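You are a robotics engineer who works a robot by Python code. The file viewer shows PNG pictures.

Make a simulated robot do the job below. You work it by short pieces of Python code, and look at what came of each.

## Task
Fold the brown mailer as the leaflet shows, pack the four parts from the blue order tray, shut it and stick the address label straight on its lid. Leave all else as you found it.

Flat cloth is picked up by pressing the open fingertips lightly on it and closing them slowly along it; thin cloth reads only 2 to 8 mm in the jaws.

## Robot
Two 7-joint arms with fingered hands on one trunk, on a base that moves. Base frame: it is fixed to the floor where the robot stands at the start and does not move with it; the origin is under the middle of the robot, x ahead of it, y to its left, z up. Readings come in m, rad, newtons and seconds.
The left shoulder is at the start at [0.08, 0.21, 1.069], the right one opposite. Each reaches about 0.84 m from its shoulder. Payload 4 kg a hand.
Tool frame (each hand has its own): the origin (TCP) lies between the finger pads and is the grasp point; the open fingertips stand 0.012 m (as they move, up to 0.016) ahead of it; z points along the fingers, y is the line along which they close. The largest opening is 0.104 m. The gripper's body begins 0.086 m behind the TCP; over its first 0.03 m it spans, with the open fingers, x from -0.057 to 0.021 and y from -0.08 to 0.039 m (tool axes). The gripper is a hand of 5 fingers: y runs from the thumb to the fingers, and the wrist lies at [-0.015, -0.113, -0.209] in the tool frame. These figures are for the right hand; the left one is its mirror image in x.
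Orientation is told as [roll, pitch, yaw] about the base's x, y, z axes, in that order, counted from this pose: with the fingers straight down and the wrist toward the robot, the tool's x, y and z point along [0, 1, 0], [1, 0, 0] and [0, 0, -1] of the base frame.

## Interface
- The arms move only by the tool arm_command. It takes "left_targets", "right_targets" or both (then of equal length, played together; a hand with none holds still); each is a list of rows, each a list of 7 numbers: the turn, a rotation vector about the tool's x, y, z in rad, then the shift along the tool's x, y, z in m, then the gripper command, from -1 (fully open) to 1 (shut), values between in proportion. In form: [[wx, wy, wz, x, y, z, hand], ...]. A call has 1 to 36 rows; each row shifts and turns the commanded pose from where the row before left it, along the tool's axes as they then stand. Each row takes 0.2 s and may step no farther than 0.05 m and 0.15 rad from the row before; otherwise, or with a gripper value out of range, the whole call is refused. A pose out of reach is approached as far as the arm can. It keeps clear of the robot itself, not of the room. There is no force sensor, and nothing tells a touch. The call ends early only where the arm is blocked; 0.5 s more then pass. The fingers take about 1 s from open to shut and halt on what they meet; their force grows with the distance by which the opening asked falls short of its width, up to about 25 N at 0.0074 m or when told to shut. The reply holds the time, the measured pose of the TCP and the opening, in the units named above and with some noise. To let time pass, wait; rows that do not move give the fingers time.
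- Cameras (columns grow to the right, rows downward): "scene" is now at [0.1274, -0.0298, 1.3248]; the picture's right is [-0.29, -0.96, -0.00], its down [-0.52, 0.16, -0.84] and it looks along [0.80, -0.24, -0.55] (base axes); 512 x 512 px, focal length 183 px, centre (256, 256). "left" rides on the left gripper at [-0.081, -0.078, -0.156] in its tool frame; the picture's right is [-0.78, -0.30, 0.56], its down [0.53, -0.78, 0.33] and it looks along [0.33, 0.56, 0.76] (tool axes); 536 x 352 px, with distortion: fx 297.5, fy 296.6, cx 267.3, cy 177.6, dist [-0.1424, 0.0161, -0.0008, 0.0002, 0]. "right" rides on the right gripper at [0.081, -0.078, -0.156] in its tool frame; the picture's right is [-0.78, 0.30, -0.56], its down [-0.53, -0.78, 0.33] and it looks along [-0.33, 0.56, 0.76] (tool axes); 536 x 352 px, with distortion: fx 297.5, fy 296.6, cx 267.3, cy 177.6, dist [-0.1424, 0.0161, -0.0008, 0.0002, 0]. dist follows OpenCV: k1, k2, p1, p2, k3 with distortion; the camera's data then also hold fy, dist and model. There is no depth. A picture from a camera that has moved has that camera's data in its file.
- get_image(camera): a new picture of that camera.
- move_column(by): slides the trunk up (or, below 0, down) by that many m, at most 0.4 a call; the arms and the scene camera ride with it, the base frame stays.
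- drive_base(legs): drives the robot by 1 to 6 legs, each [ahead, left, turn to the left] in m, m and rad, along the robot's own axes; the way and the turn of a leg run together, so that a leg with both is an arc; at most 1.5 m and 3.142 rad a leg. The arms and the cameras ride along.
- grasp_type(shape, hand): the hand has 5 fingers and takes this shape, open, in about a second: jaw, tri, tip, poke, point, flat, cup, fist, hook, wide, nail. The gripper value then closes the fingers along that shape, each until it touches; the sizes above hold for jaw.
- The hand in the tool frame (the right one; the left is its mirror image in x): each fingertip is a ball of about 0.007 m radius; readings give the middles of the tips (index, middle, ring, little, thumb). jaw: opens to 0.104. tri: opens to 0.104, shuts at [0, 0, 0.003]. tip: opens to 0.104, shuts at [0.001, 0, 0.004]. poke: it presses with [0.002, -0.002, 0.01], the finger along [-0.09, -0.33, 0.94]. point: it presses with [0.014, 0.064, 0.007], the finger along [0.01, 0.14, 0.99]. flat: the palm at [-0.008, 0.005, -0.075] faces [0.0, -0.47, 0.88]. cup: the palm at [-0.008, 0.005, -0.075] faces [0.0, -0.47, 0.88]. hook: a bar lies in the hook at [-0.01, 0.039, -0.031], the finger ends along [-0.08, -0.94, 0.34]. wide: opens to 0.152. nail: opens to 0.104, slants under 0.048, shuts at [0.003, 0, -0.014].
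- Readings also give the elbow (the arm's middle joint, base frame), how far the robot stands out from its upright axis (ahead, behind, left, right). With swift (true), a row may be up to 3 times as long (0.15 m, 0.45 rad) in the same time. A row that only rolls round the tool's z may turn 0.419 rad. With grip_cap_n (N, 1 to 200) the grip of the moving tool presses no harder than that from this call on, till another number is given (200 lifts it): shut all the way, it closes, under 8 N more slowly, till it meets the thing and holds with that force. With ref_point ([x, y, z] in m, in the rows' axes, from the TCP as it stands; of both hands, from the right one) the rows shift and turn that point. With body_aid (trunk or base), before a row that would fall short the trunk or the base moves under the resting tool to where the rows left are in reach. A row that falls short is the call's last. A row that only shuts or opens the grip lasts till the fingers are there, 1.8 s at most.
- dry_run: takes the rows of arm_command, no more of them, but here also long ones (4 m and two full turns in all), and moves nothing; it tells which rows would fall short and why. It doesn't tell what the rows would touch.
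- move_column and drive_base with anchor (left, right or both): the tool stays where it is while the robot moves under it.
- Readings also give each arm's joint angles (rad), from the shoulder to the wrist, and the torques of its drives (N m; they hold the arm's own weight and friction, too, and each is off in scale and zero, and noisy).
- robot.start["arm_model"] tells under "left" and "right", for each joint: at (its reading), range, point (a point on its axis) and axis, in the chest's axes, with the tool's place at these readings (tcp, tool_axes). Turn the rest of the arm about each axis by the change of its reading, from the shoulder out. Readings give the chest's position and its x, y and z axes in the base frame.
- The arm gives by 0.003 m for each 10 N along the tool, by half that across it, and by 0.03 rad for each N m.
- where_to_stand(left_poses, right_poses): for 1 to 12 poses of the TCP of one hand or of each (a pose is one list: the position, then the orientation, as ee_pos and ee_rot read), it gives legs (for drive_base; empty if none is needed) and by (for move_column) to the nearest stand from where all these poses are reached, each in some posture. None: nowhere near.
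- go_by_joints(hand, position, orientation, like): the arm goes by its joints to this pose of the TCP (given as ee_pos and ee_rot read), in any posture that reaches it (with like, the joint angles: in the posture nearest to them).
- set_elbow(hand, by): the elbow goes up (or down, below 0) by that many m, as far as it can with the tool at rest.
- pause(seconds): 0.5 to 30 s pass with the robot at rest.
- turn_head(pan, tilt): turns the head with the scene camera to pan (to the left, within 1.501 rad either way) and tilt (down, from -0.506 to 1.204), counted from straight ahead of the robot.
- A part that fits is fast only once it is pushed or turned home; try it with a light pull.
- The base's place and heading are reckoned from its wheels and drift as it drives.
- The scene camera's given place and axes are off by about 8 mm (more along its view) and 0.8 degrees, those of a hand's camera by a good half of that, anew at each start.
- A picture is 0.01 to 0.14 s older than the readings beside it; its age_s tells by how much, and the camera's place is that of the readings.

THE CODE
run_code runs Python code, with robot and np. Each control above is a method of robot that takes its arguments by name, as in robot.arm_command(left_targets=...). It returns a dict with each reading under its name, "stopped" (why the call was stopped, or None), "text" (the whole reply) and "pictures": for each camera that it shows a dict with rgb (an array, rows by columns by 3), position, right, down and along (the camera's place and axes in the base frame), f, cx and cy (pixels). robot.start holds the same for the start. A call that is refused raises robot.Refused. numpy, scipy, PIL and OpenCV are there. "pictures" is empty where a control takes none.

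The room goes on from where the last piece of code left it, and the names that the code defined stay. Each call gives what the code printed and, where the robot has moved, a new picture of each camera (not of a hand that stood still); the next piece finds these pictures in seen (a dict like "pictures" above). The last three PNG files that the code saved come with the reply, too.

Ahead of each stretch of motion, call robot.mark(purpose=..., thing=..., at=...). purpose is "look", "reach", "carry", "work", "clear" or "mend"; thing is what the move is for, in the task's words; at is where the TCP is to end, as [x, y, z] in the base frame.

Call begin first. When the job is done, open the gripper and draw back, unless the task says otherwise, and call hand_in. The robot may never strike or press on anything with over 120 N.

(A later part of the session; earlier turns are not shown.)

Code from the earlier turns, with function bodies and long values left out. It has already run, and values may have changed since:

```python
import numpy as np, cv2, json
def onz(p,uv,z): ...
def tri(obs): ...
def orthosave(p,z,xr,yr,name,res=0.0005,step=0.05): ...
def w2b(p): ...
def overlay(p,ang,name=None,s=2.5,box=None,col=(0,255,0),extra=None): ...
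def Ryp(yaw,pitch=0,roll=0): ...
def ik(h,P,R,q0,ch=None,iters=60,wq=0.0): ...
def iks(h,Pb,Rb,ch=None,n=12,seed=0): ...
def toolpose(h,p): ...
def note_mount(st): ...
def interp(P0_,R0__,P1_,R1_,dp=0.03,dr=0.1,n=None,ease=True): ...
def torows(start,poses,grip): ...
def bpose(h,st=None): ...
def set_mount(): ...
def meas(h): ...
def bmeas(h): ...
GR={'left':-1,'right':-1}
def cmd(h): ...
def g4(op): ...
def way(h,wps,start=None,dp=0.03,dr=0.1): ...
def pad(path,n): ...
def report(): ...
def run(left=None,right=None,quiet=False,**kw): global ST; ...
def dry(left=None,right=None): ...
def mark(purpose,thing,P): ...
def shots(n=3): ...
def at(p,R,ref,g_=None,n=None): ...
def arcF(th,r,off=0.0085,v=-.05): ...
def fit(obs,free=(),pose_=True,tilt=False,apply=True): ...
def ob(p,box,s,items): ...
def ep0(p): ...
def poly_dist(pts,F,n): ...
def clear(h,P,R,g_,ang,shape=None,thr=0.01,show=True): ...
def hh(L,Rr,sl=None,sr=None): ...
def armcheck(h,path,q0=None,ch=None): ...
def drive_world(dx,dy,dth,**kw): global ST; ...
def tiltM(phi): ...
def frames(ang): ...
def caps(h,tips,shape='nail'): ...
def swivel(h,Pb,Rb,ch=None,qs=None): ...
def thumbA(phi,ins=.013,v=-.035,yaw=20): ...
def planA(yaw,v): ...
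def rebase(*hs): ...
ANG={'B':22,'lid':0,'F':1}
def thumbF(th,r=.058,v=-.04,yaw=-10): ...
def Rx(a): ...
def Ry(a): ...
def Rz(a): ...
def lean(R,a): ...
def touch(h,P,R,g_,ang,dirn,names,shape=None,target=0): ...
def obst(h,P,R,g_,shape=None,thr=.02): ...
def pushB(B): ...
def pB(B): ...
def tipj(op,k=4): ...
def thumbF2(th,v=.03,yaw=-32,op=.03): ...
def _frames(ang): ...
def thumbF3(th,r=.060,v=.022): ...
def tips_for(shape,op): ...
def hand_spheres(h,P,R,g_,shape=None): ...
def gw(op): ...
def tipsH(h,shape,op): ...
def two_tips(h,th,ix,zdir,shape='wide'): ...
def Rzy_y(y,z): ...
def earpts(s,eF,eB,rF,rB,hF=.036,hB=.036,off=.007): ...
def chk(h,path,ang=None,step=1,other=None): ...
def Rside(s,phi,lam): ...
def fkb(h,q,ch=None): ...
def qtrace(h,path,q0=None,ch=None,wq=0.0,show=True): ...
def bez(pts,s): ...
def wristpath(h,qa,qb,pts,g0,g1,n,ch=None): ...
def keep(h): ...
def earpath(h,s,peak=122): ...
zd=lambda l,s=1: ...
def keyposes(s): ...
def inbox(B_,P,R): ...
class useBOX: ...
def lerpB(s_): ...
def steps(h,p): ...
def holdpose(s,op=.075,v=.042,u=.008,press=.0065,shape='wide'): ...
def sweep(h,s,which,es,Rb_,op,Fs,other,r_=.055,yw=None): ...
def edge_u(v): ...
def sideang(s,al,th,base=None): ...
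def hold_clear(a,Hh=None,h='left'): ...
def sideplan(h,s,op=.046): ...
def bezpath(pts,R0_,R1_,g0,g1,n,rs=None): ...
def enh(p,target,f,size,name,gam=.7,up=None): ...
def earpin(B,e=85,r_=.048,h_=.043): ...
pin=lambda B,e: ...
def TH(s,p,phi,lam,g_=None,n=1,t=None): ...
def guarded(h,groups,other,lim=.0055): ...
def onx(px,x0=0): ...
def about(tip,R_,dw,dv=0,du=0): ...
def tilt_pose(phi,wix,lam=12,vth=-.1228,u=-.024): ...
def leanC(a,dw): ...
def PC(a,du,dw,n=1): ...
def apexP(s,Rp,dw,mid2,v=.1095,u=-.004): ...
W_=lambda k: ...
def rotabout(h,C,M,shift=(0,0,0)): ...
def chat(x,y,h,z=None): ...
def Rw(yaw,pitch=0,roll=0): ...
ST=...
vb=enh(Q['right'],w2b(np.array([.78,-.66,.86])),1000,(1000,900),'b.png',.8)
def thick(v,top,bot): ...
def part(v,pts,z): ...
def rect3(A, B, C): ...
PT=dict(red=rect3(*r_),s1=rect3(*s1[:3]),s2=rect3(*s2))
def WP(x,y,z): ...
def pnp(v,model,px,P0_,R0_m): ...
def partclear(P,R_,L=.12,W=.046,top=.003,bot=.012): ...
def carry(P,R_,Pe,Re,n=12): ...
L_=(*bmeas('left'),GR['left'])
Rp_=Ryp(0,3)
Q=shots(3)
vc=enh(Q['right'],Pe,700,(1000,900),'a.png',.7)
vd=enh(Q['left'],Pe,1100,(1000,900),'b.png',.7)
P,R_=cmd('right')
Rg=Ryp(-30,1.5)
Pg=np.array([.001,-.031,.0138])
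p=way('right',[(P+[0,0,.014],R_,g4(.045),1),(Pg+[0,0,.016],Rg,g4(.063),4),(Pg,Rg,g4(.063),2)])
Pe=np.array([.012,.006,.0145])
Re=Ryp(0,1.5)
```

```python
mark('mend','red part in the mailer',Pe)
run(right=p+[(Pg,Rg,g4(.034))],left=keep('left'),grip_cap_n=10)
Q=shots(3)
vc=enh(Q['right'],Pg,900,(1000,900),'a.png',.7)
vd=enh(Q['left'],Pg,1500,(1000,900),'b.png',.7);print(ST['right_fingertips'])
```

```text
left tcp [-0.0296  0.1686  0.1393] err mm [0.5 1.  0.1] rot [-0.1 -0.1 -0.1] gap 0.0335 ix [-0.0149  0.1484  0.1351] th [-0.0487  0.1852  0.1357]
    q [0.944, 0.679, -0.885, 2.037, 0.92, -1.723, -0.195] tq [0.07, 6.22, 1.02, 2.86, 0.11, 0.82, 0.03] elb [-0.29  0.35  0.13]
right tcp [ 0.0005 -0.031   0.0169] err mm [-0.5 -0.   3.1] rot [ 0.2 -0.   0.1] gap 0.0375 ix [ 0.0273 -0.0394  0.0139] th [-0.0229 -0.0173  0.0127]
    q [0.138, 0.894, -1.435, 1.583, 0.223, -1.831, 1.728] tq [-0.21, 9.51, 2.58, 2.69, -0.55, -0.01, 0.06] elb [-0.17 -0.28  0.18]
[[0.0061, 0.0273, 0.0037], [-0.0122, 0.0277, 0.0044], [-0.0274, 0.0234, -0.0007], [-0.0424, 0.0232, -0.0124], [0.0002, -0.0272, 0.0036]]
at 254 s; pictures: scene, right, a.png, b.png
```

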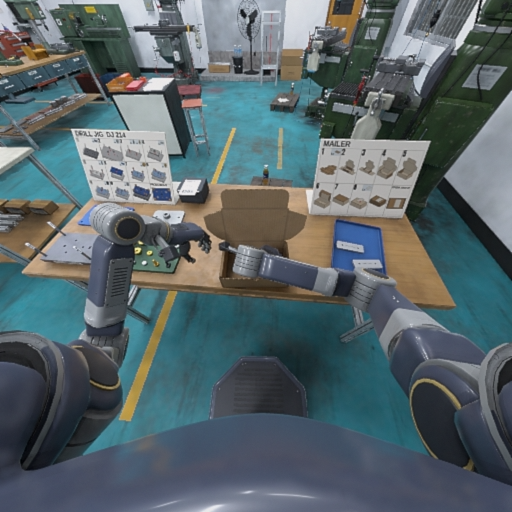

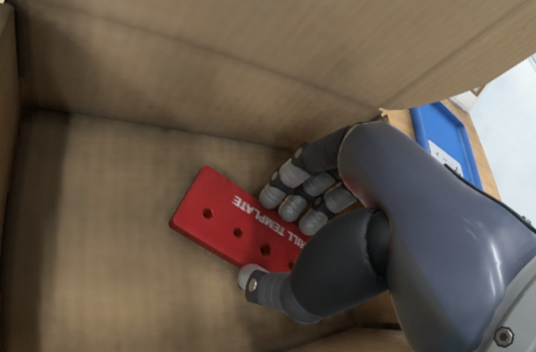

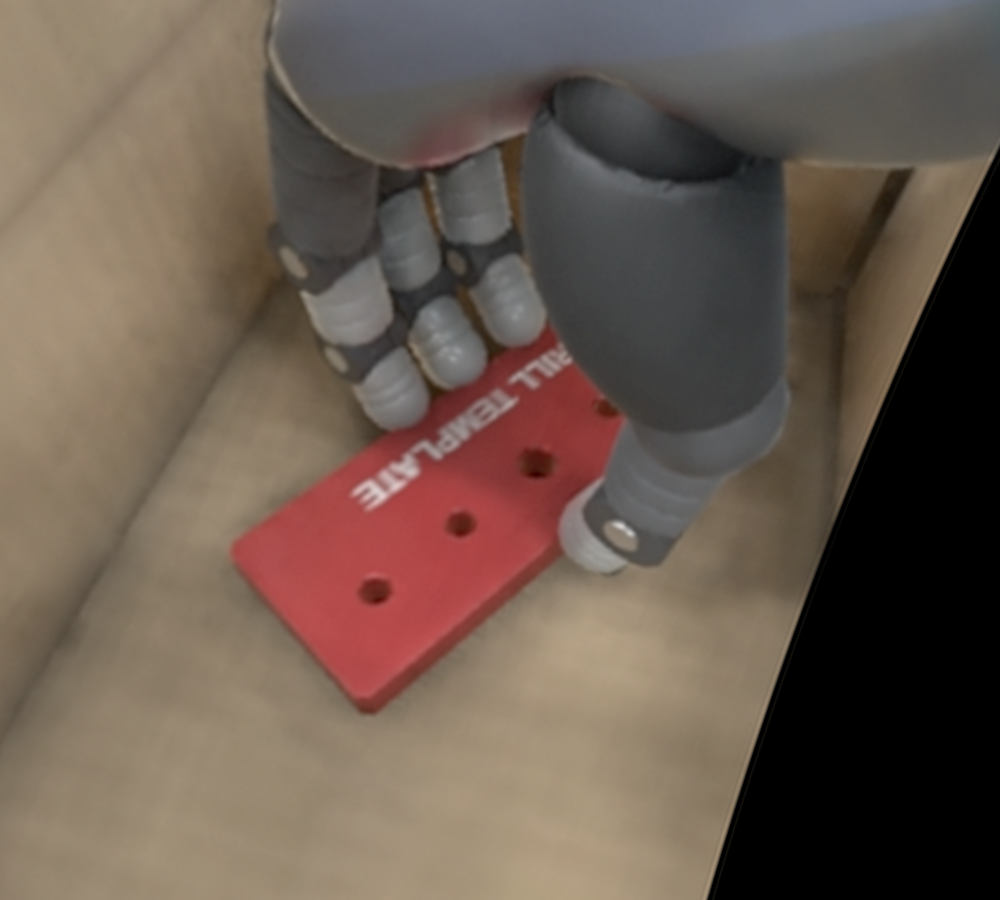

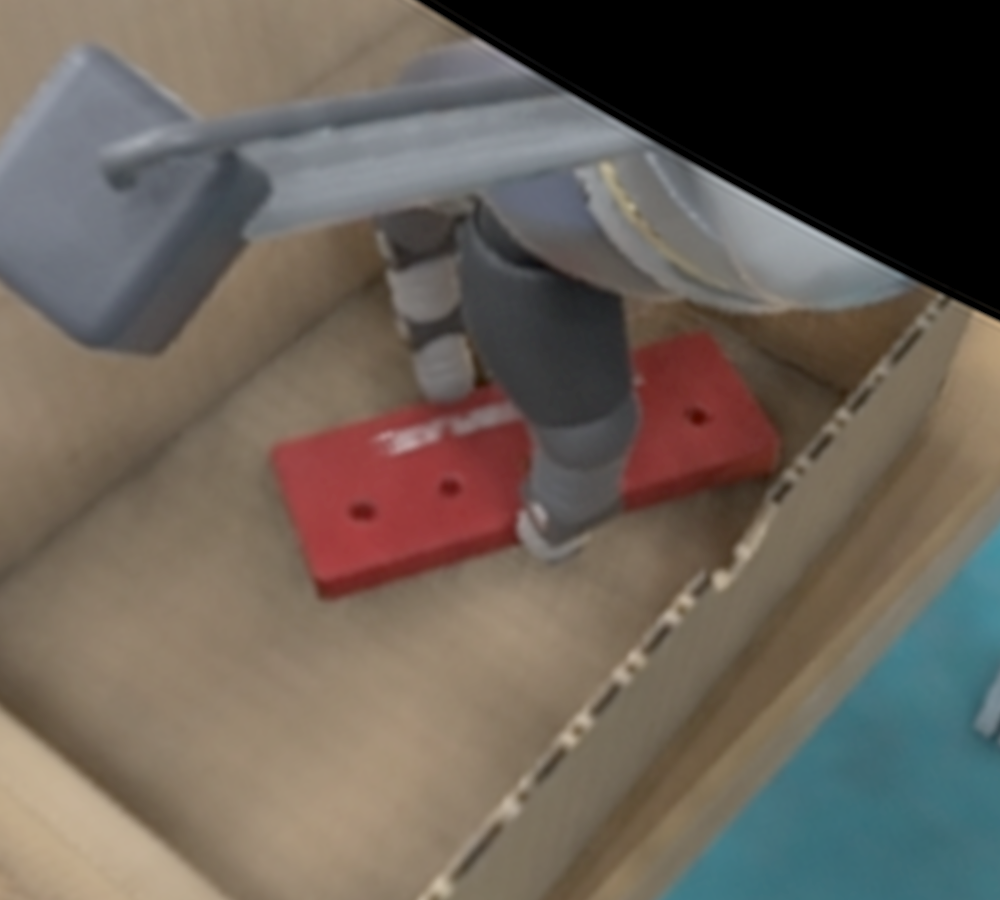

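```python
Pe=np.array([.012,.004,.0168])
p=way('right',[(Pg+[0,0,.003],Rg,None,1),(Pe,Re,None,6),(Pe,Re,g4(.06),1)])
run(right=p,left=keep('left'))
Q=shots(3)
vc=enh(Q['right'],Pe,800,(1000,900),'a.png',.7)
vd=enh(Q['left'],Pe,1200,(1000,900),'b.png',.7);overlay(vd,ANG,'b.png',1)
```

```text
left tcp [-0.0294  0.1686  0.1392] err mm [0.7 1.  0.1] rot [-0.1 -0.1 -0.1] gap 0.0335 ix [-0.0147  0.1484  0.1351] th [-0.0485  0.1851  0.1357]
    q [0.944, 0.677, -0.885, 2.039, 0.92, -1.723, -0.195] tq [-0.08, 5.99, 1.17, 2.93, 0.16, 0.79, -0.01] elb [-0.29  0.35  0.13]
right tcp [0.0114 0.0037 0.0182] err mm [-0.6 -0.3  1.4] rot [ 0.1 -0.1  0. ] gap 0.0592 ix [0.0488 0.0097 0.0154] th [-0.0266  0.0036  0.0142]
    q [0.25, 0.965, -1.552, 1.642, 0.305, -1.473, 1.361] tq [0.3, 9.25, 3.71, 3.38, -0.9, 0.26, 0.04] elb [-0.16 -0.31  0.2 ]
at 257 s; pictures: scene, right, a.png, b.png
```

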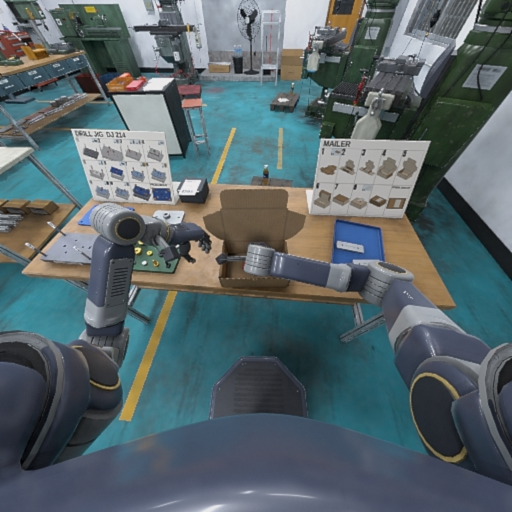

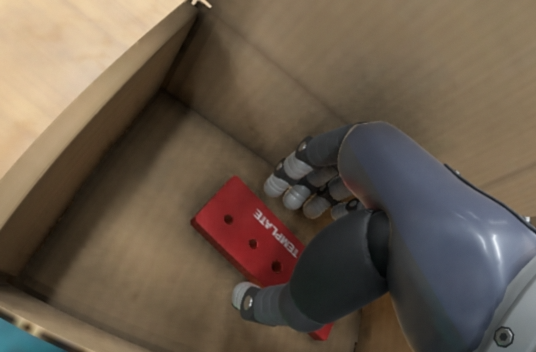

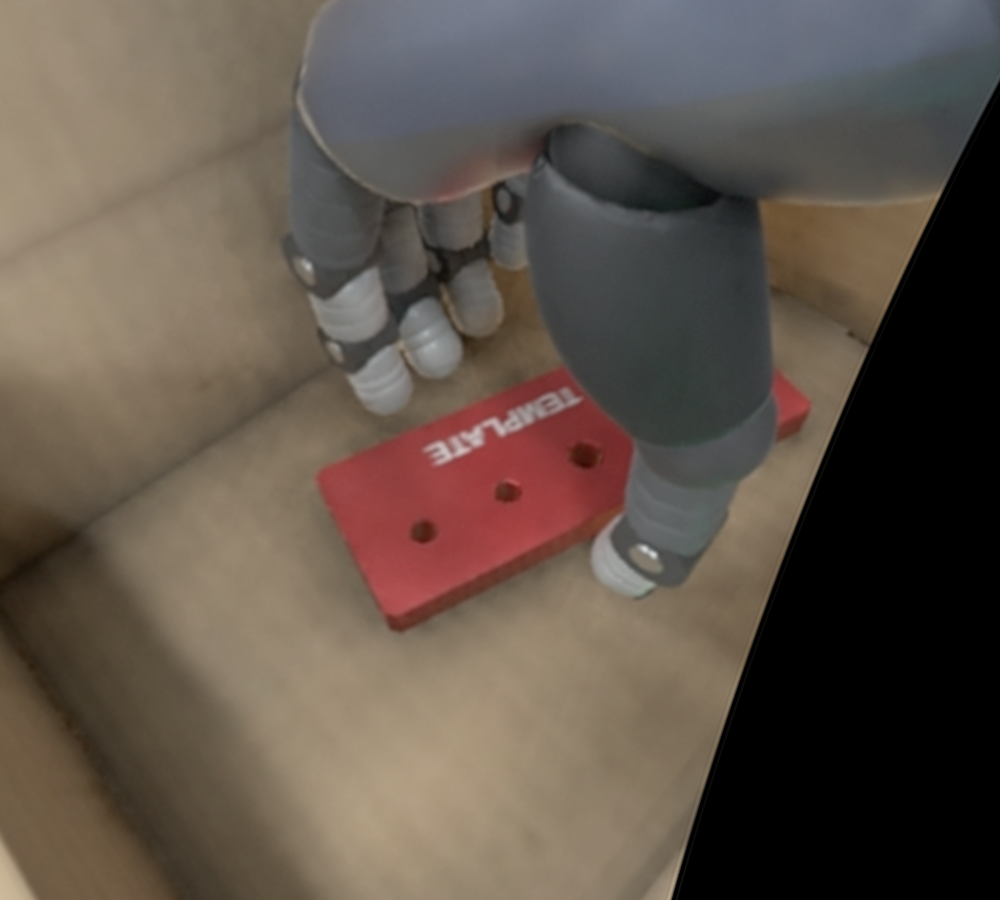

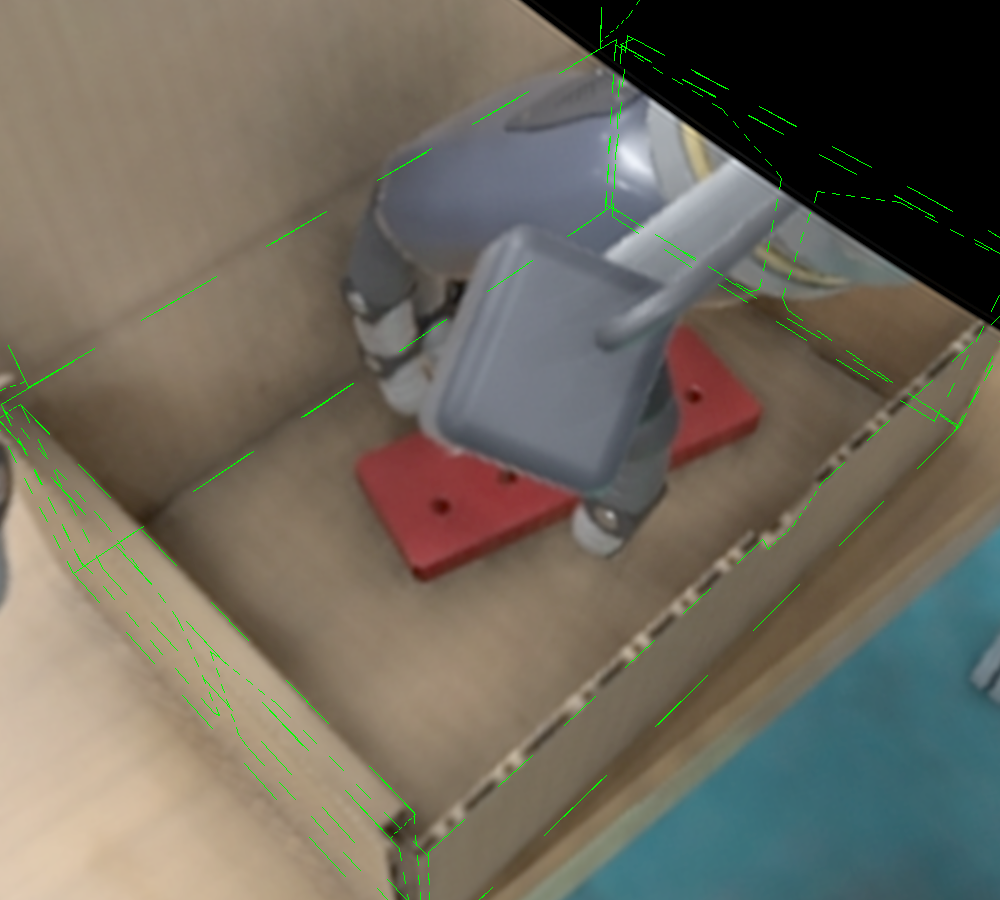

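```python
obs=[(vd,np.array([418,846.]),'F',(-.146,.112),0),(vd,np.array([751,535.]),'F',(-.146,.011),0),(vd,np.array([391,850.]),'SL',(-.0746,.187),0),(vd,np.array([412,813.]),'IL',(-.0715,.1935),-.0013)]
obs+=ob(Q['scene'],(0,0,512,512),1,[((203,217),'dL',(.263,.167)),((306.5,216),'dR',(.263,-.167))])
fit(obs,(),apply=True)
for nm,v_,pts in(('R',vc,[(392,617),(318,473),(812,403)]),('L',vd,[(419,570),(355,462),(763,408),(688,325)])):
    print(nm,[np.round(w2b(onz(v_,np.array(p_,float),.8612)),4).tolist() for p_ in pts])
def back(P,R_,Pe,Re,g1,n=14):
    return bezpath([P,np.array([P[0]-.005,P[1],.12]),np.array([P[0]-.02,-.06,.17]),np.array([-.03,-.27,.135]),np.array([Pe[0]-.02,Pe[1]+.02,.14]),Pe],R_,Re,GR['right'],g1,n,rs=lambda s:max(0,1.3*s-.3))
c=PT['s1']['c'];Pg=WP(c[0]+.0005,c[1]+.001,.895);Rg=Rw(-12.2,1.5)
P,R_=cmd('right');p=back(P,R_,Pg,Rg,g4(.056),17);print(steps('right',p));chk('right',p,step=2)
```

```text
shift mm (box) [ 2.4  2.1 -0. ] dyaw 0.73 tilt [-0.  0.] {} res [ 2.   6.3  0.1  0.4 -0.2 -1.7 -1.8 -5.3 -1.8 -0.1 -0.4 -0.8]
R [[-0.002, 0.0466, 0.0113], [0.0391, 0.0342, 0.0113], [-0.0345, -0.068, 0.0113]]
L [[-0.0015, 0.0451, 0.0113], [0.0403, 0.0326, 0.0113], [-0.0335, -0.0708, 0.0113], [0.0059, -0.0823, 0.0113]]
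(np.float64(0.035), np.float64(0.02))
0 [ 0.008 -0.001  0.045] -0.14 {} {} hh 49
2 [ 0.003 -0.021  0.09 ] -0.13 {} {} hh 68
4 [-0.002 -0.062  0.119] -0.11 {} {} hh 91
6 [-0.002 -0.12   0.134] -0.09 {} {} hh 142
8 [ 0.004 -0.188  0.138] -0.08 {} {} hh 207
10 [ 0.019 -0.257  0.131] -0.08 {} {} hh 275
12 [ 0.042 -0.316  0.116] -0.08 {} {} hh 324
14 [ 0.068 -0.359  0.089] -0.08 {} {} hh 361
16 [ 0.088 -0.381  0.045] -0.08 {} {'blue': 13} hh 376
at 257 s; pictures: none, as the robot has not moved
```

```python
mark('reach','silver part in the blue order tray',Pg)
run(right=p,left=keep('left'))
Q2=shots(6)
vc=enh(Q2['right'],WP(.765,-.64,.86),850,(1000,900),'a.png',.8)
```

```text
left tcp [-0.0298  0.1666  0.139 ] err mm [ 0.6  0.7 -0.1] rot [-0.1 -0.1 -0.1] gap 0.0335 ix [-0.0153  0.1461  0.1348] th [-0.0487  0.1833  0.1355]
    q [0.946, 0.675, -0.885, 2.037, 0.92, -1.723, -0.199] tq [0.45, 5.67, 1.21, 2.72, 0.19, 0.82, -0.04] elb [-0.29  0.35  0.13]
right tcp [ 0.0868 -0.3824  0.0455] err mm [-1.  -1.8  0.4] rot [ 0.4 -0.1  0.2] gap 0.0558 ix [ 0.1225 -0.3857  0.0426] th [ 0.0529 -0.3727  0.041 ]
    q [1.122, 1.0, -1.374, 1.51, 0.634, -1.121, 0.588] tq [0.34, 10.61, 4.41, 3.62, -0.46, 0.74, 0.07] elb [-0.32 -0.46  0.2 ]
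at 262 s; pictures: scene, right, a.png
```

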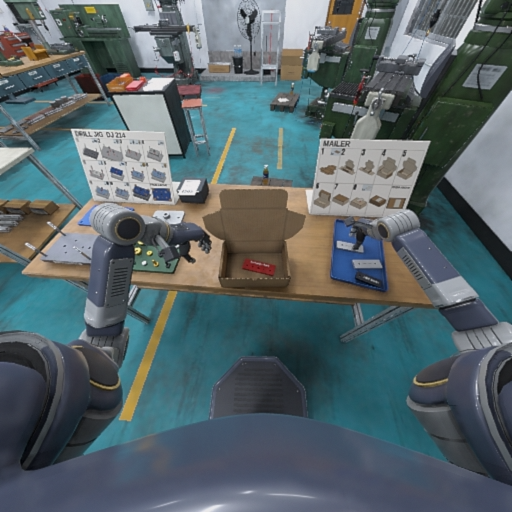

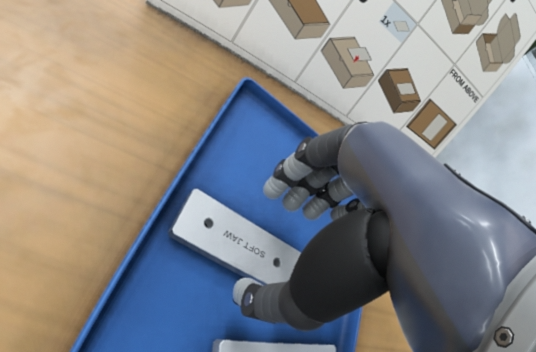

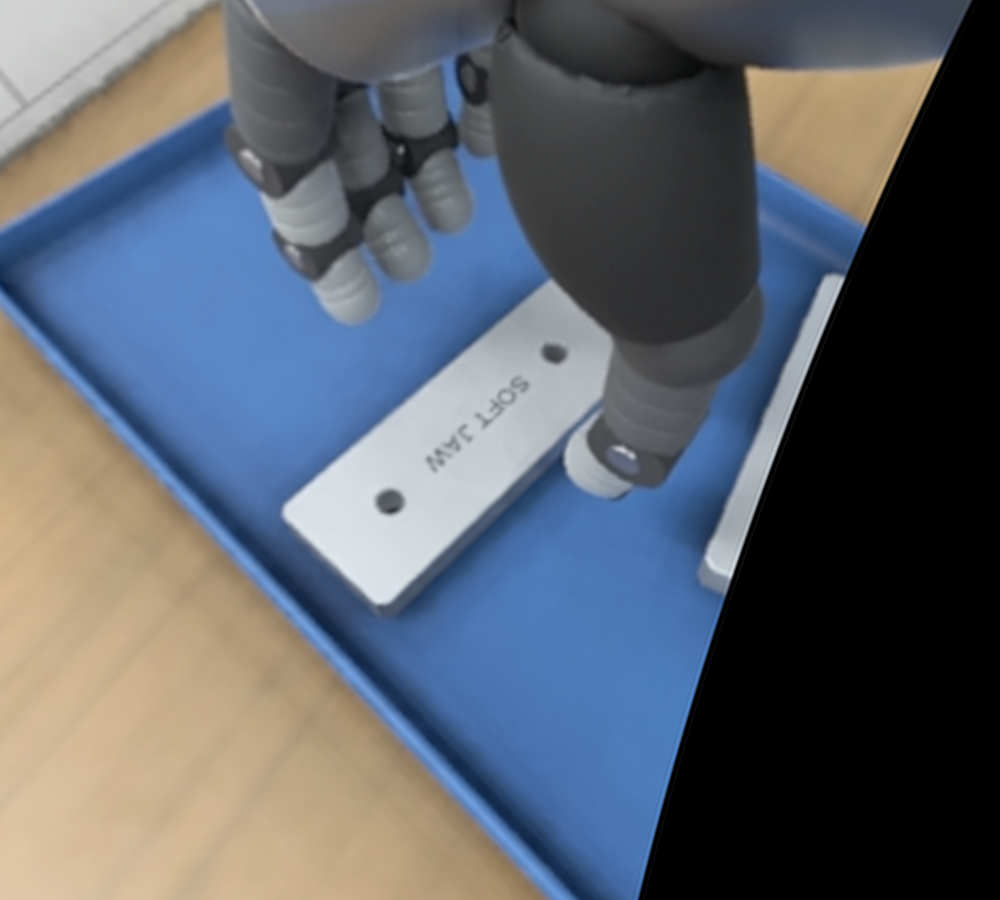

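```python
for nm,a,b in(('h1',(374,536),(389,501)),('h2',(554,459),(554,352)),('nl',(338,615),(381,604)),('fl',(292,514),(284,514))):
    X,r=tri([(vb,np.array(a,float)),(vc,np.array(b,float))]);print(nm,np.round(X,4),r)
print(thick(vc,(383,604),(386,618)))
H=[onz(vc,np.array(p_,float),.865) for p_ in((389,501),(554,352))];print(np.round(H,4),np.round(np.mean(H,0),4),np.degrees(np.arctan2((H[1]-H[0])[0],-(H[1]-H[0])[1])),np.round(meas('right')[0],4))
```

```text
h1 [ 0.7781 -0.6112  0.8669] [array([-0.8, -1.4]), array([1.5, 1.3])]
h2 [ 0.765  -0.6689  0.8672] [array([-0.8, -1.5]), array([1.4, 1.4])]
nl [ 0.7662 -0.5898  0.8635] [array([-1. , -2.7]), array([2.4, 2.8])]
fl [ 0.7976 -0.5958  0.8682] [array([0.4, 0.6]), array([-0.8, -0.5])]
[1.6676 0.8615]
[[ 0.7794 -0.612   0.865 ]
 [ 0.7662 -0.6707  0.865 ]] [ 0.7728 -0.6413  0.865 ] -12.624893400865668 [ 0.7715 -0.6412  0.8954]
at 262 s; pictures: none, as the robot has not moved
```

```python
Rg=Rw(-12.6,1.5);Pg=WP(.7735,-.6385,.8628)
p=way('right',[(Pg+[0,0,.012],Rg,g4(.054),1),(Pg,Rg,g4(.052),2),(Pg,Rg,g4(.026),1)])
run(right=p,left=keep('left'),grip_cap_n=14);Pgr=bmeas('right')[0]
run(right=way('right',[(Pg+[0,0,.010],Rg,None,1),(Pg+[0,0,.03],Rg,None,1)]),left=keep('left'))
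Q2=shots(3)
vc=enh(Q2['right'],cmd('right')[0],900,(1000,900),'a.png',.8);print(ST['right_fingertips'])
```

```text
left tcp [-0.0301  0.1669  0.1391] err mm [ 0.3  1.  -0. ] rot [-0.1 -0.1 -0.1] gap 0.0335 ix [-0.0157  0.1465  0.1349] th [-0.0491  0.1837  0.1356]
    q [0.946, 0.677, -0.885, 2.035, 0.92, -1.723, -0.199] tq [0.33, 6.16, 0.96, 2.91, 0.15, 0.82, 0.01] elb [-0.29  0.35  0.13]
right tcp [ 0.0885 -0.38    0.0142] err mm [-0.5 -0.1  1.3] rot [0.6 0.1 0. ] gap 0.0322 ix [ 0.111  -0.3806  0.0101] th [ 0.0659 -0.3716  0.0109]
    q [1.117, 0.953, -1.412, 1.457, 0.585, -1.054, 0.602] tq [0.17, 9.11, 2.84, 2.57, -0.34, 0.56, 0.03] elb [-0.32 -0.45  0.19]
left tcp [-0.0293  0.1665  0.1383] err mm [ 1.1  0.7 -0.8] rot [-0.1 -0.1 -0. ] gap 0.0335 ix [-0.0149  0.1461  0.1341] th [-0.0483  0.1833  0.1348]
    q [0.946, 0.677, -0.883, 2.037, 0.922, -1.723, -0.197] tq [0.4, 5.79, 1.01, 2.88, 0.13, 0.8, 0.01] elb [-0.29  0.35  0.13]
right tcp [ 0.0899 -0.3812  0.0419] err mm [ 0.9 -1.4 -1. ] rot [ 0.5 -0.1 -0. ] gap 0.0322 ix [ 0.1137 -0.3818  0.0385] th [ 0.0673 -0.3728  0.0385]
    q [1.115, 1.007, -1.389, 1.501, 0.628, -1.112, 0.614] tq [0.01, 10.86, 4.74, 3.85, -0.56, 0.7, 0.11] elb [-0.31 -0.46  0.2 ]
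[[0.0061, 0.0229, 0.004], [-0.0109, 0.0219, 0.0037], [-0.0277, 0.021, 0.0011], [-0.0422, 0.0199, -0.0122], [0.0017, -0.0241, 0.0028]]
at 265 s; pictures: scene, right, a.png
```

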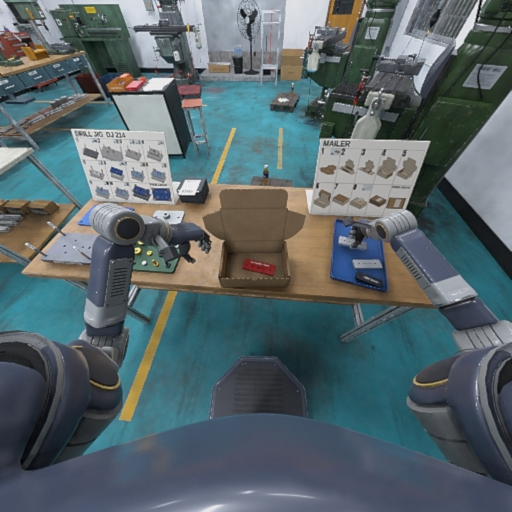

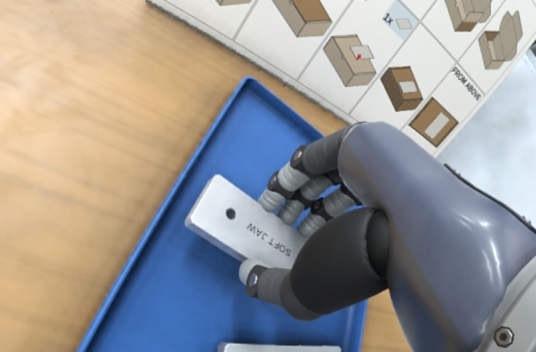

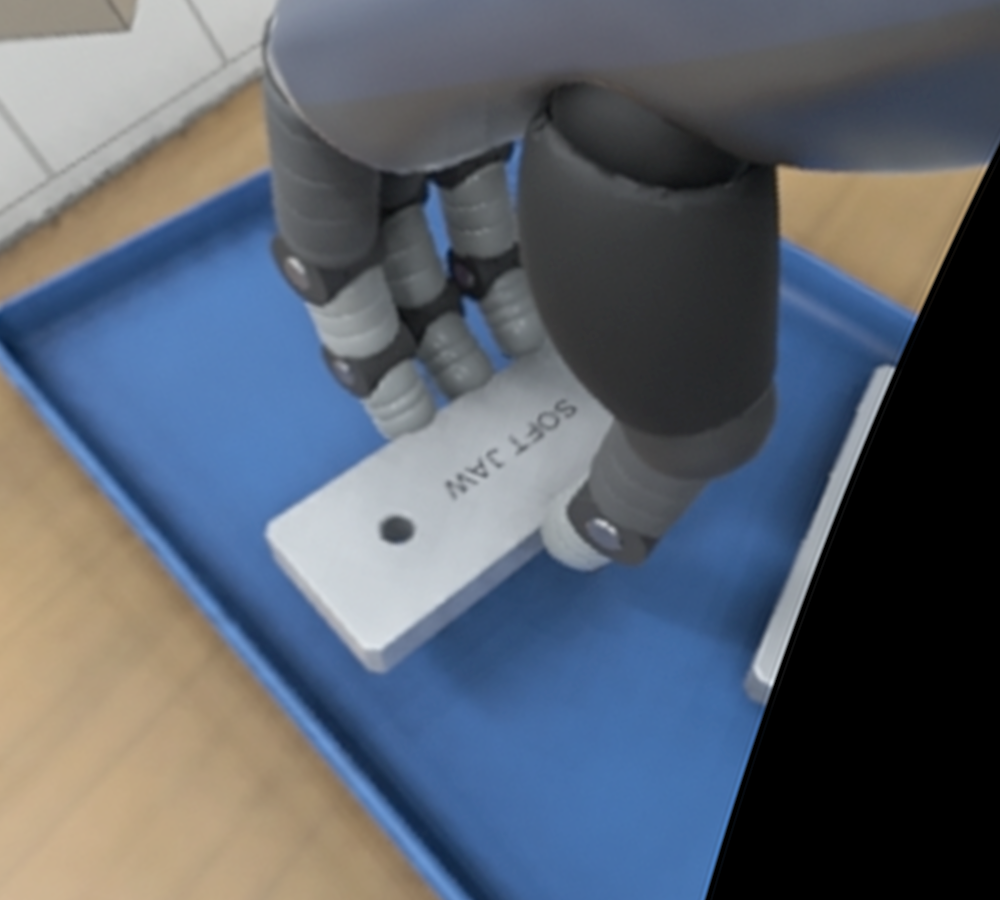

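```python
P,R_=cmd('right');Re=Ryp(-15,1.5);Pe=np.array([.0035,-.016,.0232])
p=carry(P,R_,Pe,Re,16)+way('right',[(Pe+[0,0,.010],Re,None,1),(Pe,Re,None,2)],start=(Pe+[0,0,.03],Re,GR['right']))
print(steps('right',p),min(hh(L_,q_) for q_ in p),[partclear(*q_[:2],.1,.036,0,.012) for q_ in p[:-3]])
mark('carry','silver part from the blue order tray',Pe)
run(right=p,left=keep('left'))
Q=shots(3)
vc=enh(Q['right'],Pe,800,(1000,900),'a.png',.7)
vd=enh(Q['left'],Pe,1200,(1000,900),'b.png',.7)
```

```text
(np.float64(0.034), np.float64(0.002)) 34 [{}, {}, {}, {}, {}, {}, {}, {}, {}, {}, {}, {}, {}, {}, {}, {}]
left tcp [-0.0305  0.1675  0.1378] err mm [-0.   1.6 -1.3] rot [-0.1 -0.1 -0.1] gap 0.0335 ix [-0.016   0.147   0.1336] th [-0.0494  0.1842  0.1343]
    q [0.948, 0.674, -0.887, 2.037, 0.918, -1.721, -0.201] tq [-0.14, 6.16, 1.06, 2.55, 0.18, 0.75, 0.04] elb [-0.29  0.35  0.13]
right tcp [ 0.0036 -0.0176  0.025 ] err mm [ 0.1 -1.6  1.8] rot [ 0.3  0.2 -0.1] gap 0.0319 ix [ 0.0265 -0.0178  0.0218] th [-0.0191 -0.0097  0.0217]
    q [0.208, 0.956, -1.511, 1.641, 0.286, -1.66, 1.552] tq [0.55, 10.5, 3.71, 3.32, -0.96, 0.11, 0.06] elb [-0.17 -0.3   0.2 ]
at 270 s; pictures: scene, right, a.png, b.png
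```

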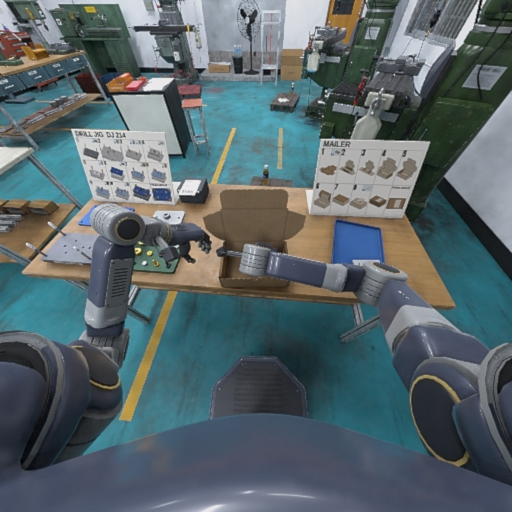

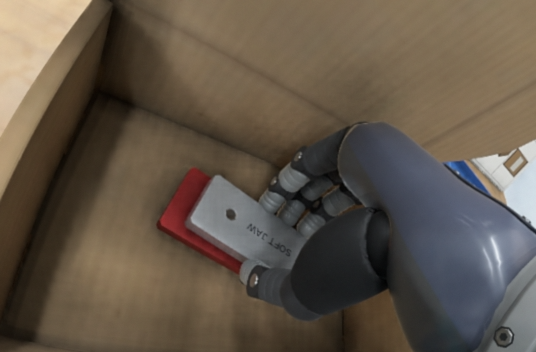

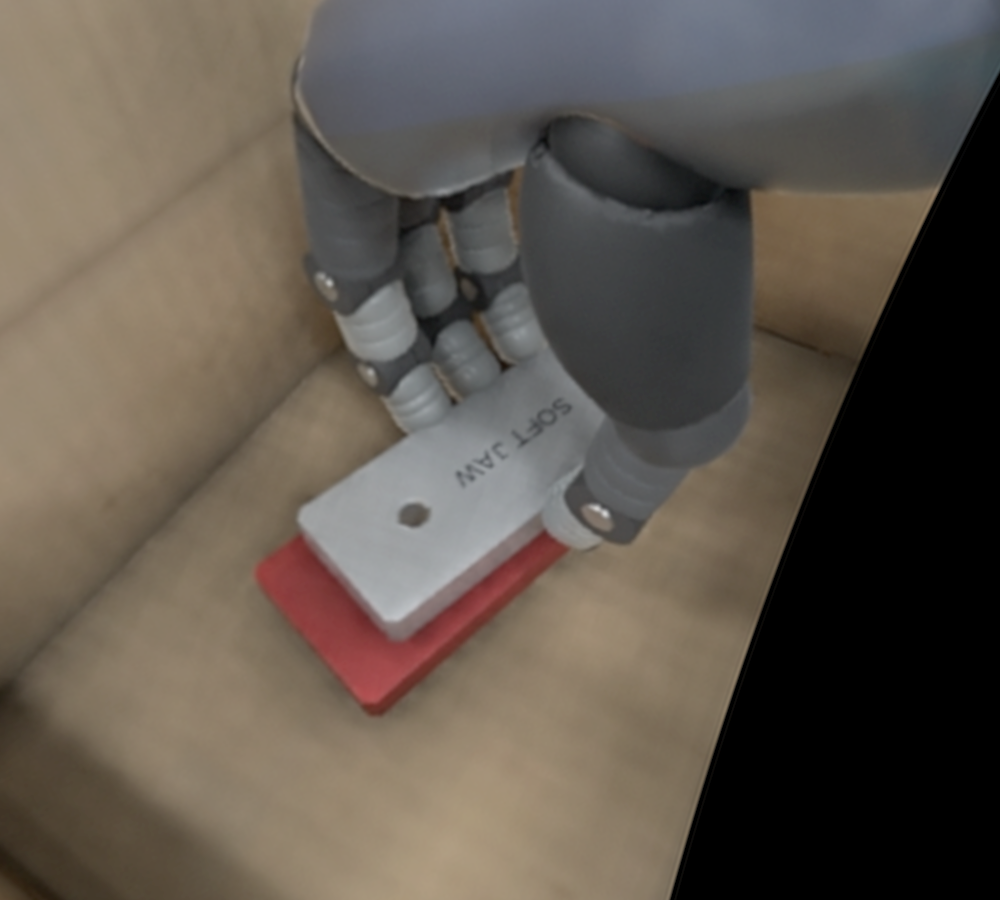

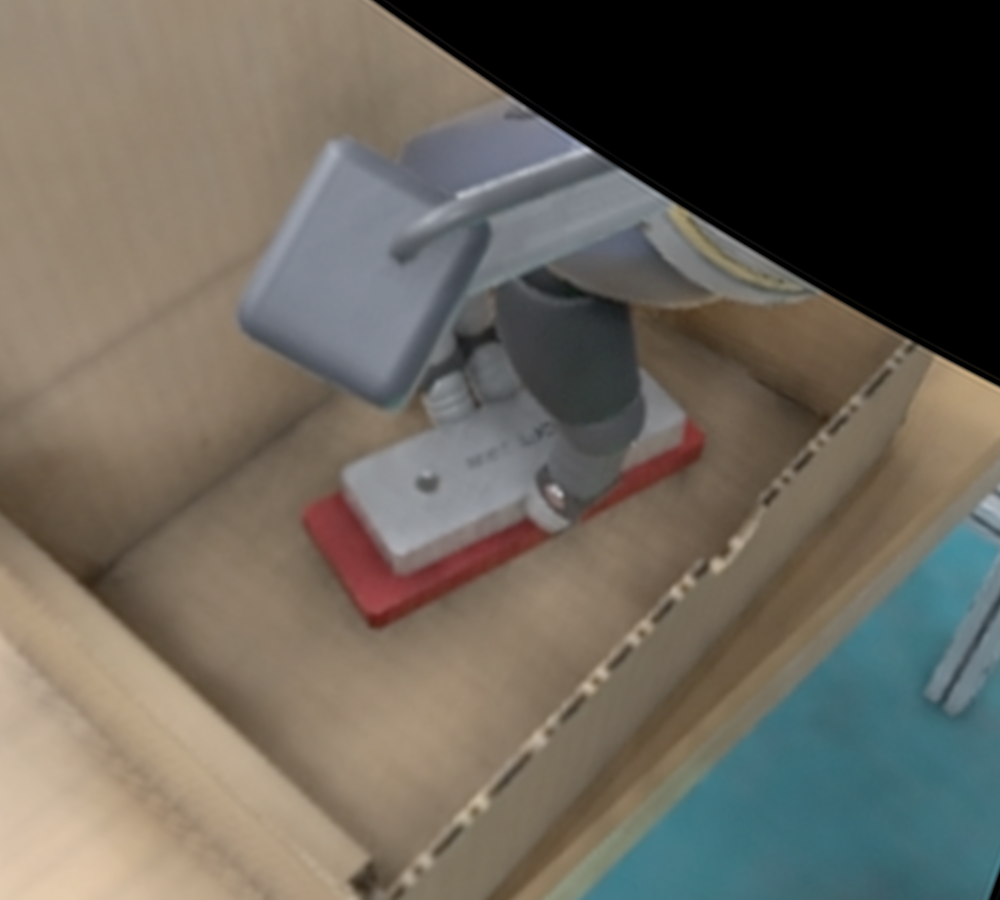

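```python
mark('clear','silver part in the mailer',Pe+[0,0,.03])
run(right=[(Pe-[0,0,.0012],Re,GR['right']),(Pe-[0,0,.0012],Re,g4(.052))],left=keep('left'),quiet=True)
c=PT['s2']['c'];Pg=WP(c[0]+.001,c[1]+.002,.895);Rg=Rw(3,1.5)
P,R_=cmd('right');p=back(P,R_,Pg,Rg,g4(.052),17);print(steps('right',p))
mark('reach','second silver part in the blue order tray',Pg)
run(right=p,left=keep('left'))
Q2=shots(6)
vc=enh(Q2['right'],WP(.675,-.68,.86),850,(1000,900),'a.png',.8)
vd=enh(Q2['left'],Pe,1200,(800,700),'b.png',.7)
```

```text
(np.float64(0.037), np.float64(0.019))
left tcp [-0.0303  0.1665  0.1387] err mm [ 0.1  0.6 -0.4] rot [-0.1 -0.1 -0. ] gap 0.0335 ix [-0.0158  0.1461  0.1345] th [-0.0493  0.1833  0.1352]
    q [0.946, 0.679, -0.883, 2.035, 0.922, -1.723, -0.199] tq [0.42, 5.85, 0.93, 2.75, 0.15, 0.81, -0.03] elb [-0.28  0.35  0.13]
right tcp [ 0.0048 -0.4224  0.0462] err mm [-0.9 -4.4  1.1] rot [ 0.5 -0.2  0. ] gap 0.0523 ix [ 0.038  -0.4165  0.0437] th [-0.0299 -0.4207  0.0425]
    q [1.499, 0.981, -1.457, 1.66, 0.951, -1.038, 0.068] tq [-0.27, 9.04, 4.45, 3.56, -0.08, 0.83, 0.1] elb [-0.41 -0.47  0.2 ]
at 276 s; pictures: scene, right, a.png, b.png
```

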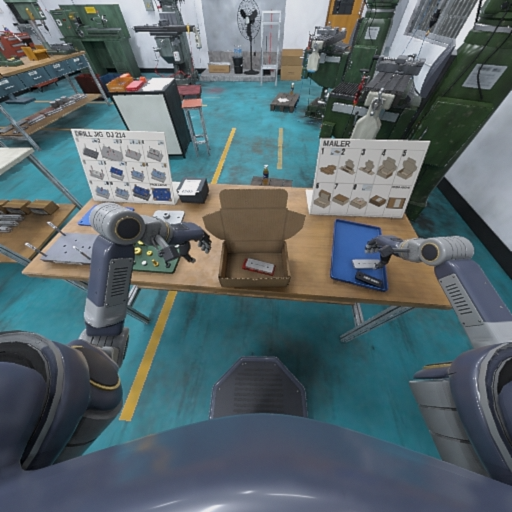

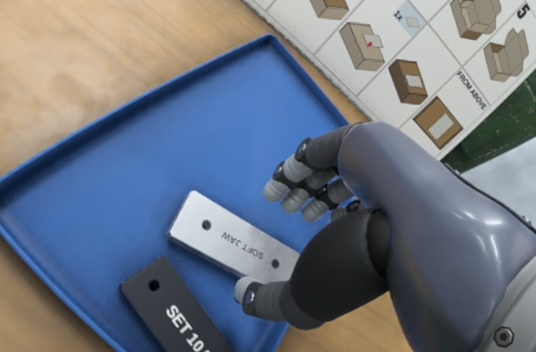

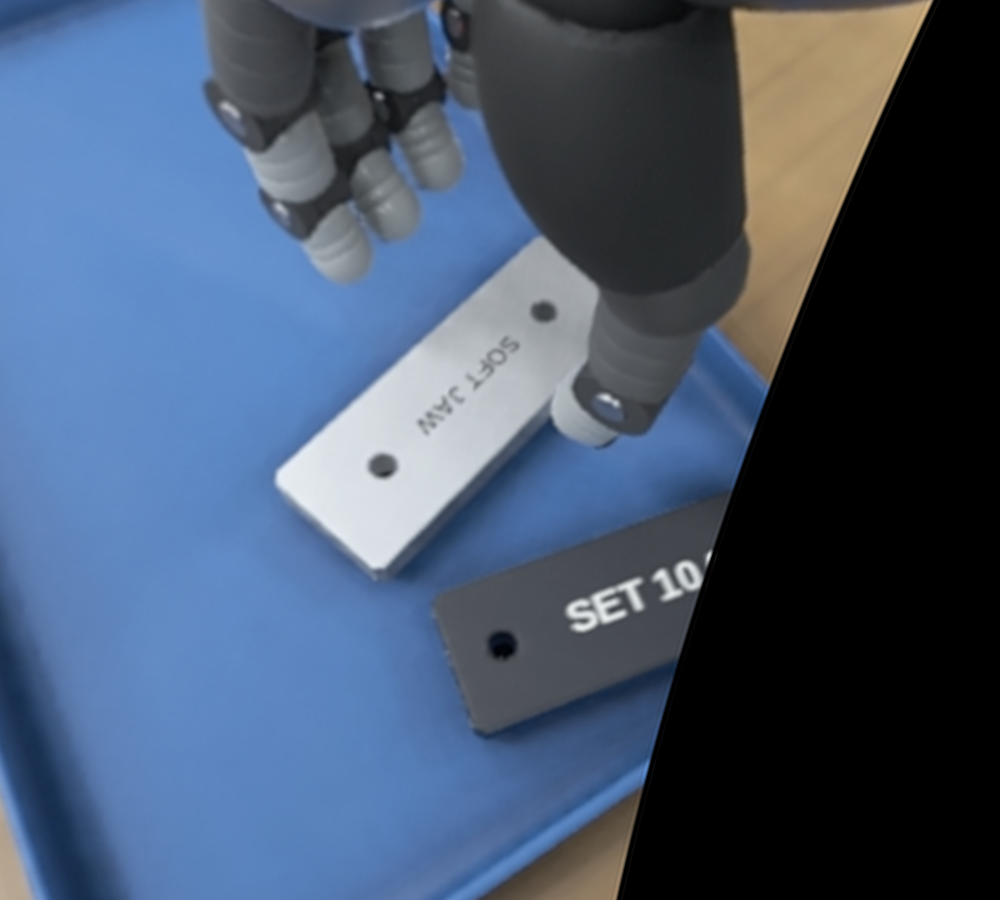

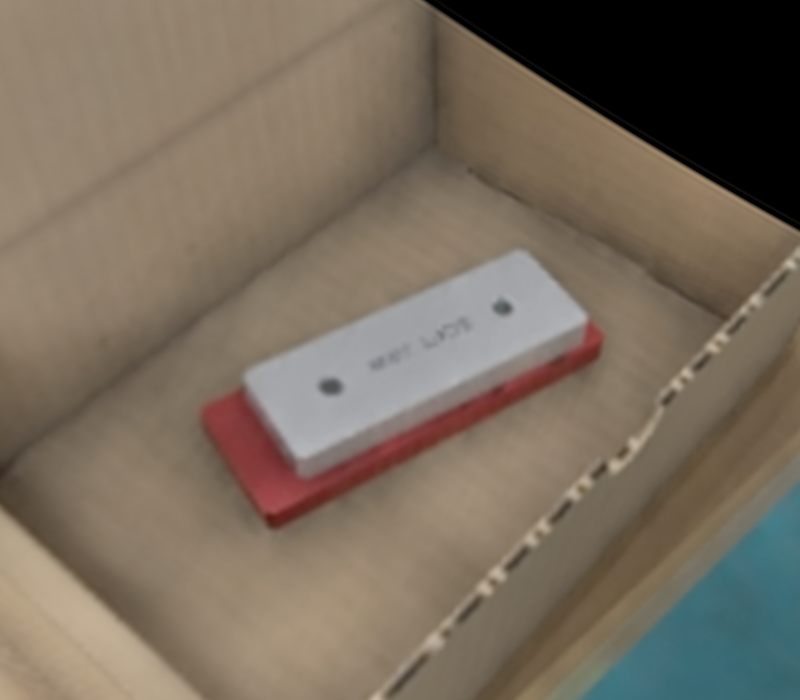

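```python
H=[onz(vc,np.array(p_,float),.865) for p_ in((382,465),(543,312))];print(np.round(H,4),np.round(np.mean(H,0),4),np.degrees(np.arctan2((H[1]-H[0])[0],-(H[1]-H[0])[1])),np.round(meas('right')[0],4))
part(vc,[(434,598),(482,737),(735,490),(676,660),(502,645)],.863)
for z in(.862,.866,.87): part(vc,[(452,898),(645,770)],z)
print(tri([(vb,np.array([725,811.])),(vc,np.array([434,598.]))]),tri([(vb,np.array([683,679.])),(vc,np.array([382,465.]))]))
print([np.round(w2b(onz(vd,np.array(p_,float),.8499+.0233)),4) for p_ in((330,386),(502,307))])
orthosave(Q2['right'],.863,(.57,.74),(-.77,-.53),'a.png',.00025,.02)
ve=enh(Q2['scene'],w2b(np.array([.63,-.67,.86])),4000,(900,700),'b.png',.8)
```

```text
[[ 0.6907 -0.6557  0.865 ]
 [ 0.6934 -0.7154  0.865 ]] [ 0.692  -0.6855  0.865 ] 2.6403591481091504 [ 0.6923 -0.6864  0.8961]
[[0.6587, -0.6419], [0.6302, -0.6281], [0.6263, -0.7099], [0.6112, -0.6685], [0.6405, -0.6448]]
[[0.6136, -0.6031], [0.6017, -0.6468]]
[[0.6135, -0.6032], [0.6019, -0.646]]
[[0.6134, -0.6034], [0.602, -0.6452]]
(array([ 0.65860093, -0.64102277,  0.86230982]), [array([ 2.1, -3.2]), array([-2.2,  4. ])]) (array([ 0.69085241, -0.65526268,  0.86419083]), [array([ 1.5, -1.7]), array([-1.5,  2.2])])
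[array([0.0098, 0.0076, 0.0233]), array([-0.0088, -0.0494,  0.0233])]
at 276 s; pictures: a.png, b.png
```

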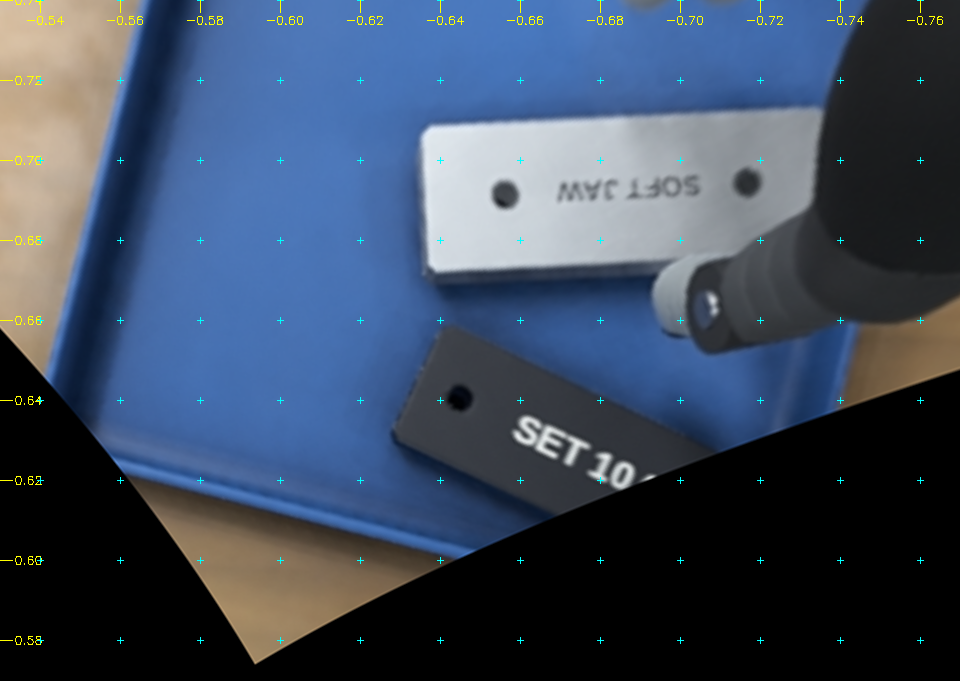

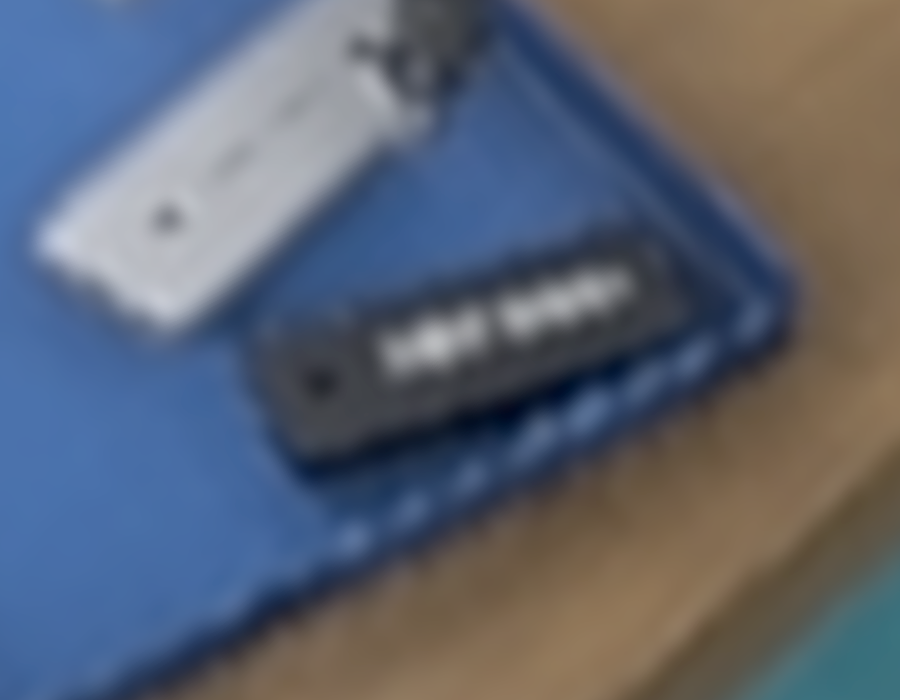

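```python
Rg=Rw(2.6,1.5);Pg=WP(.6925,-.6812,.8626)
p=way('right',[(Pg+[0,0,.012],Rg,g4(.052),1),(Pg,Rg,g4(.051),2),(Pg,Rg,g4(.026),1)])
run(right=p,left=keep('left'),grip_cap_n=14)
run(right=way('right',[(Pg+[0,0,.010],Rg,None,1),(Pg+[0,0,.03],Rg,None,1)]),left=keep('left'))
Q2=shots(3)
vc=enh(Q2['right'],cmd('right')[0],900,(1000,900),'a.png',.8);print(ST['right_fingertips'])
```

```text
left tcp [-0.0305  0.1668  0.1387] err mm [-0.1  0.9 -0.4] rot [-0.1 -0.1 -0. ] gap 0.0335 ix [-0.016   0.1464  0.1345] th [-0.0495  0.1835  0.1352]
    q [0.946, 0.675, -0.885, 2.033, 0.918, -1.721, -0.202] tq [0.23, 6.14, 1.06, 2.85, 0.13, 0.78, -0.01] elb [-0.29  0.35  0.13]
right tcp [ 0.0059 -0.418   0.0154] err mm [ 0.5 -0.8  2.7] rot [ 0.5 -0.2 -0. ] gap 0.0344 ix [ 0.029  -0.4123  0.0126] th [-0.0165 -0.417   0.0125]
    q [1.508, 0.927, -1.517, 1.62, 0.897, -0.969, 0.063] tq [0.08, 7.91, 3.27, 3.17, -0.13, 0.77, 0.05] elb [-0.42 -0.46  0.19]
left tcp [-0.0302  0.1665  0.1388] err mm [ 0.2  0.7 -0.3] rot [-0.  -0.1 -0. ] gap 0.0335 ix [-0.0157  0.1461  0.1346] th [-0.0492  0.1833  0.1353]
    q [0.948, 0.675, -0.885, 2.035, 0.918, -1.721, -0.201] tq [0.1, 6.07, 1.08, 2.68, 0.13, 0.84, -0.01] elb [-0.29  0.35  0.13]
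right tcp [ 0.0059 -0.4174  0.0417] err mm [ 0.5 -0.2 -1. ] rot [ 0.6 -0.  -0.1] gap 0.0332 ix [ 0.029  -0.4118  0.0389] th [-0.0165 -0.4164  0.0388]
    q [1.501, 0.97, -1.47, 1.67, 0.929, -1.038, 0.093] tq [-0.08, 9.21, 4.68, 3.49, -0.04, 1.08, 0.05] elb [-0.41 -0.47  0.2 ]
[[0.0061, 0.0229, 0.0035], [-0.0109, 0.0222, 0.003], [-0.0274, 0.0222, 0.0002], [-0.0425, 0.0194, -0.0121], [0.0005, -0.0225, 0.0023]]
at 279 s; pictures: scene, right, a.png
```

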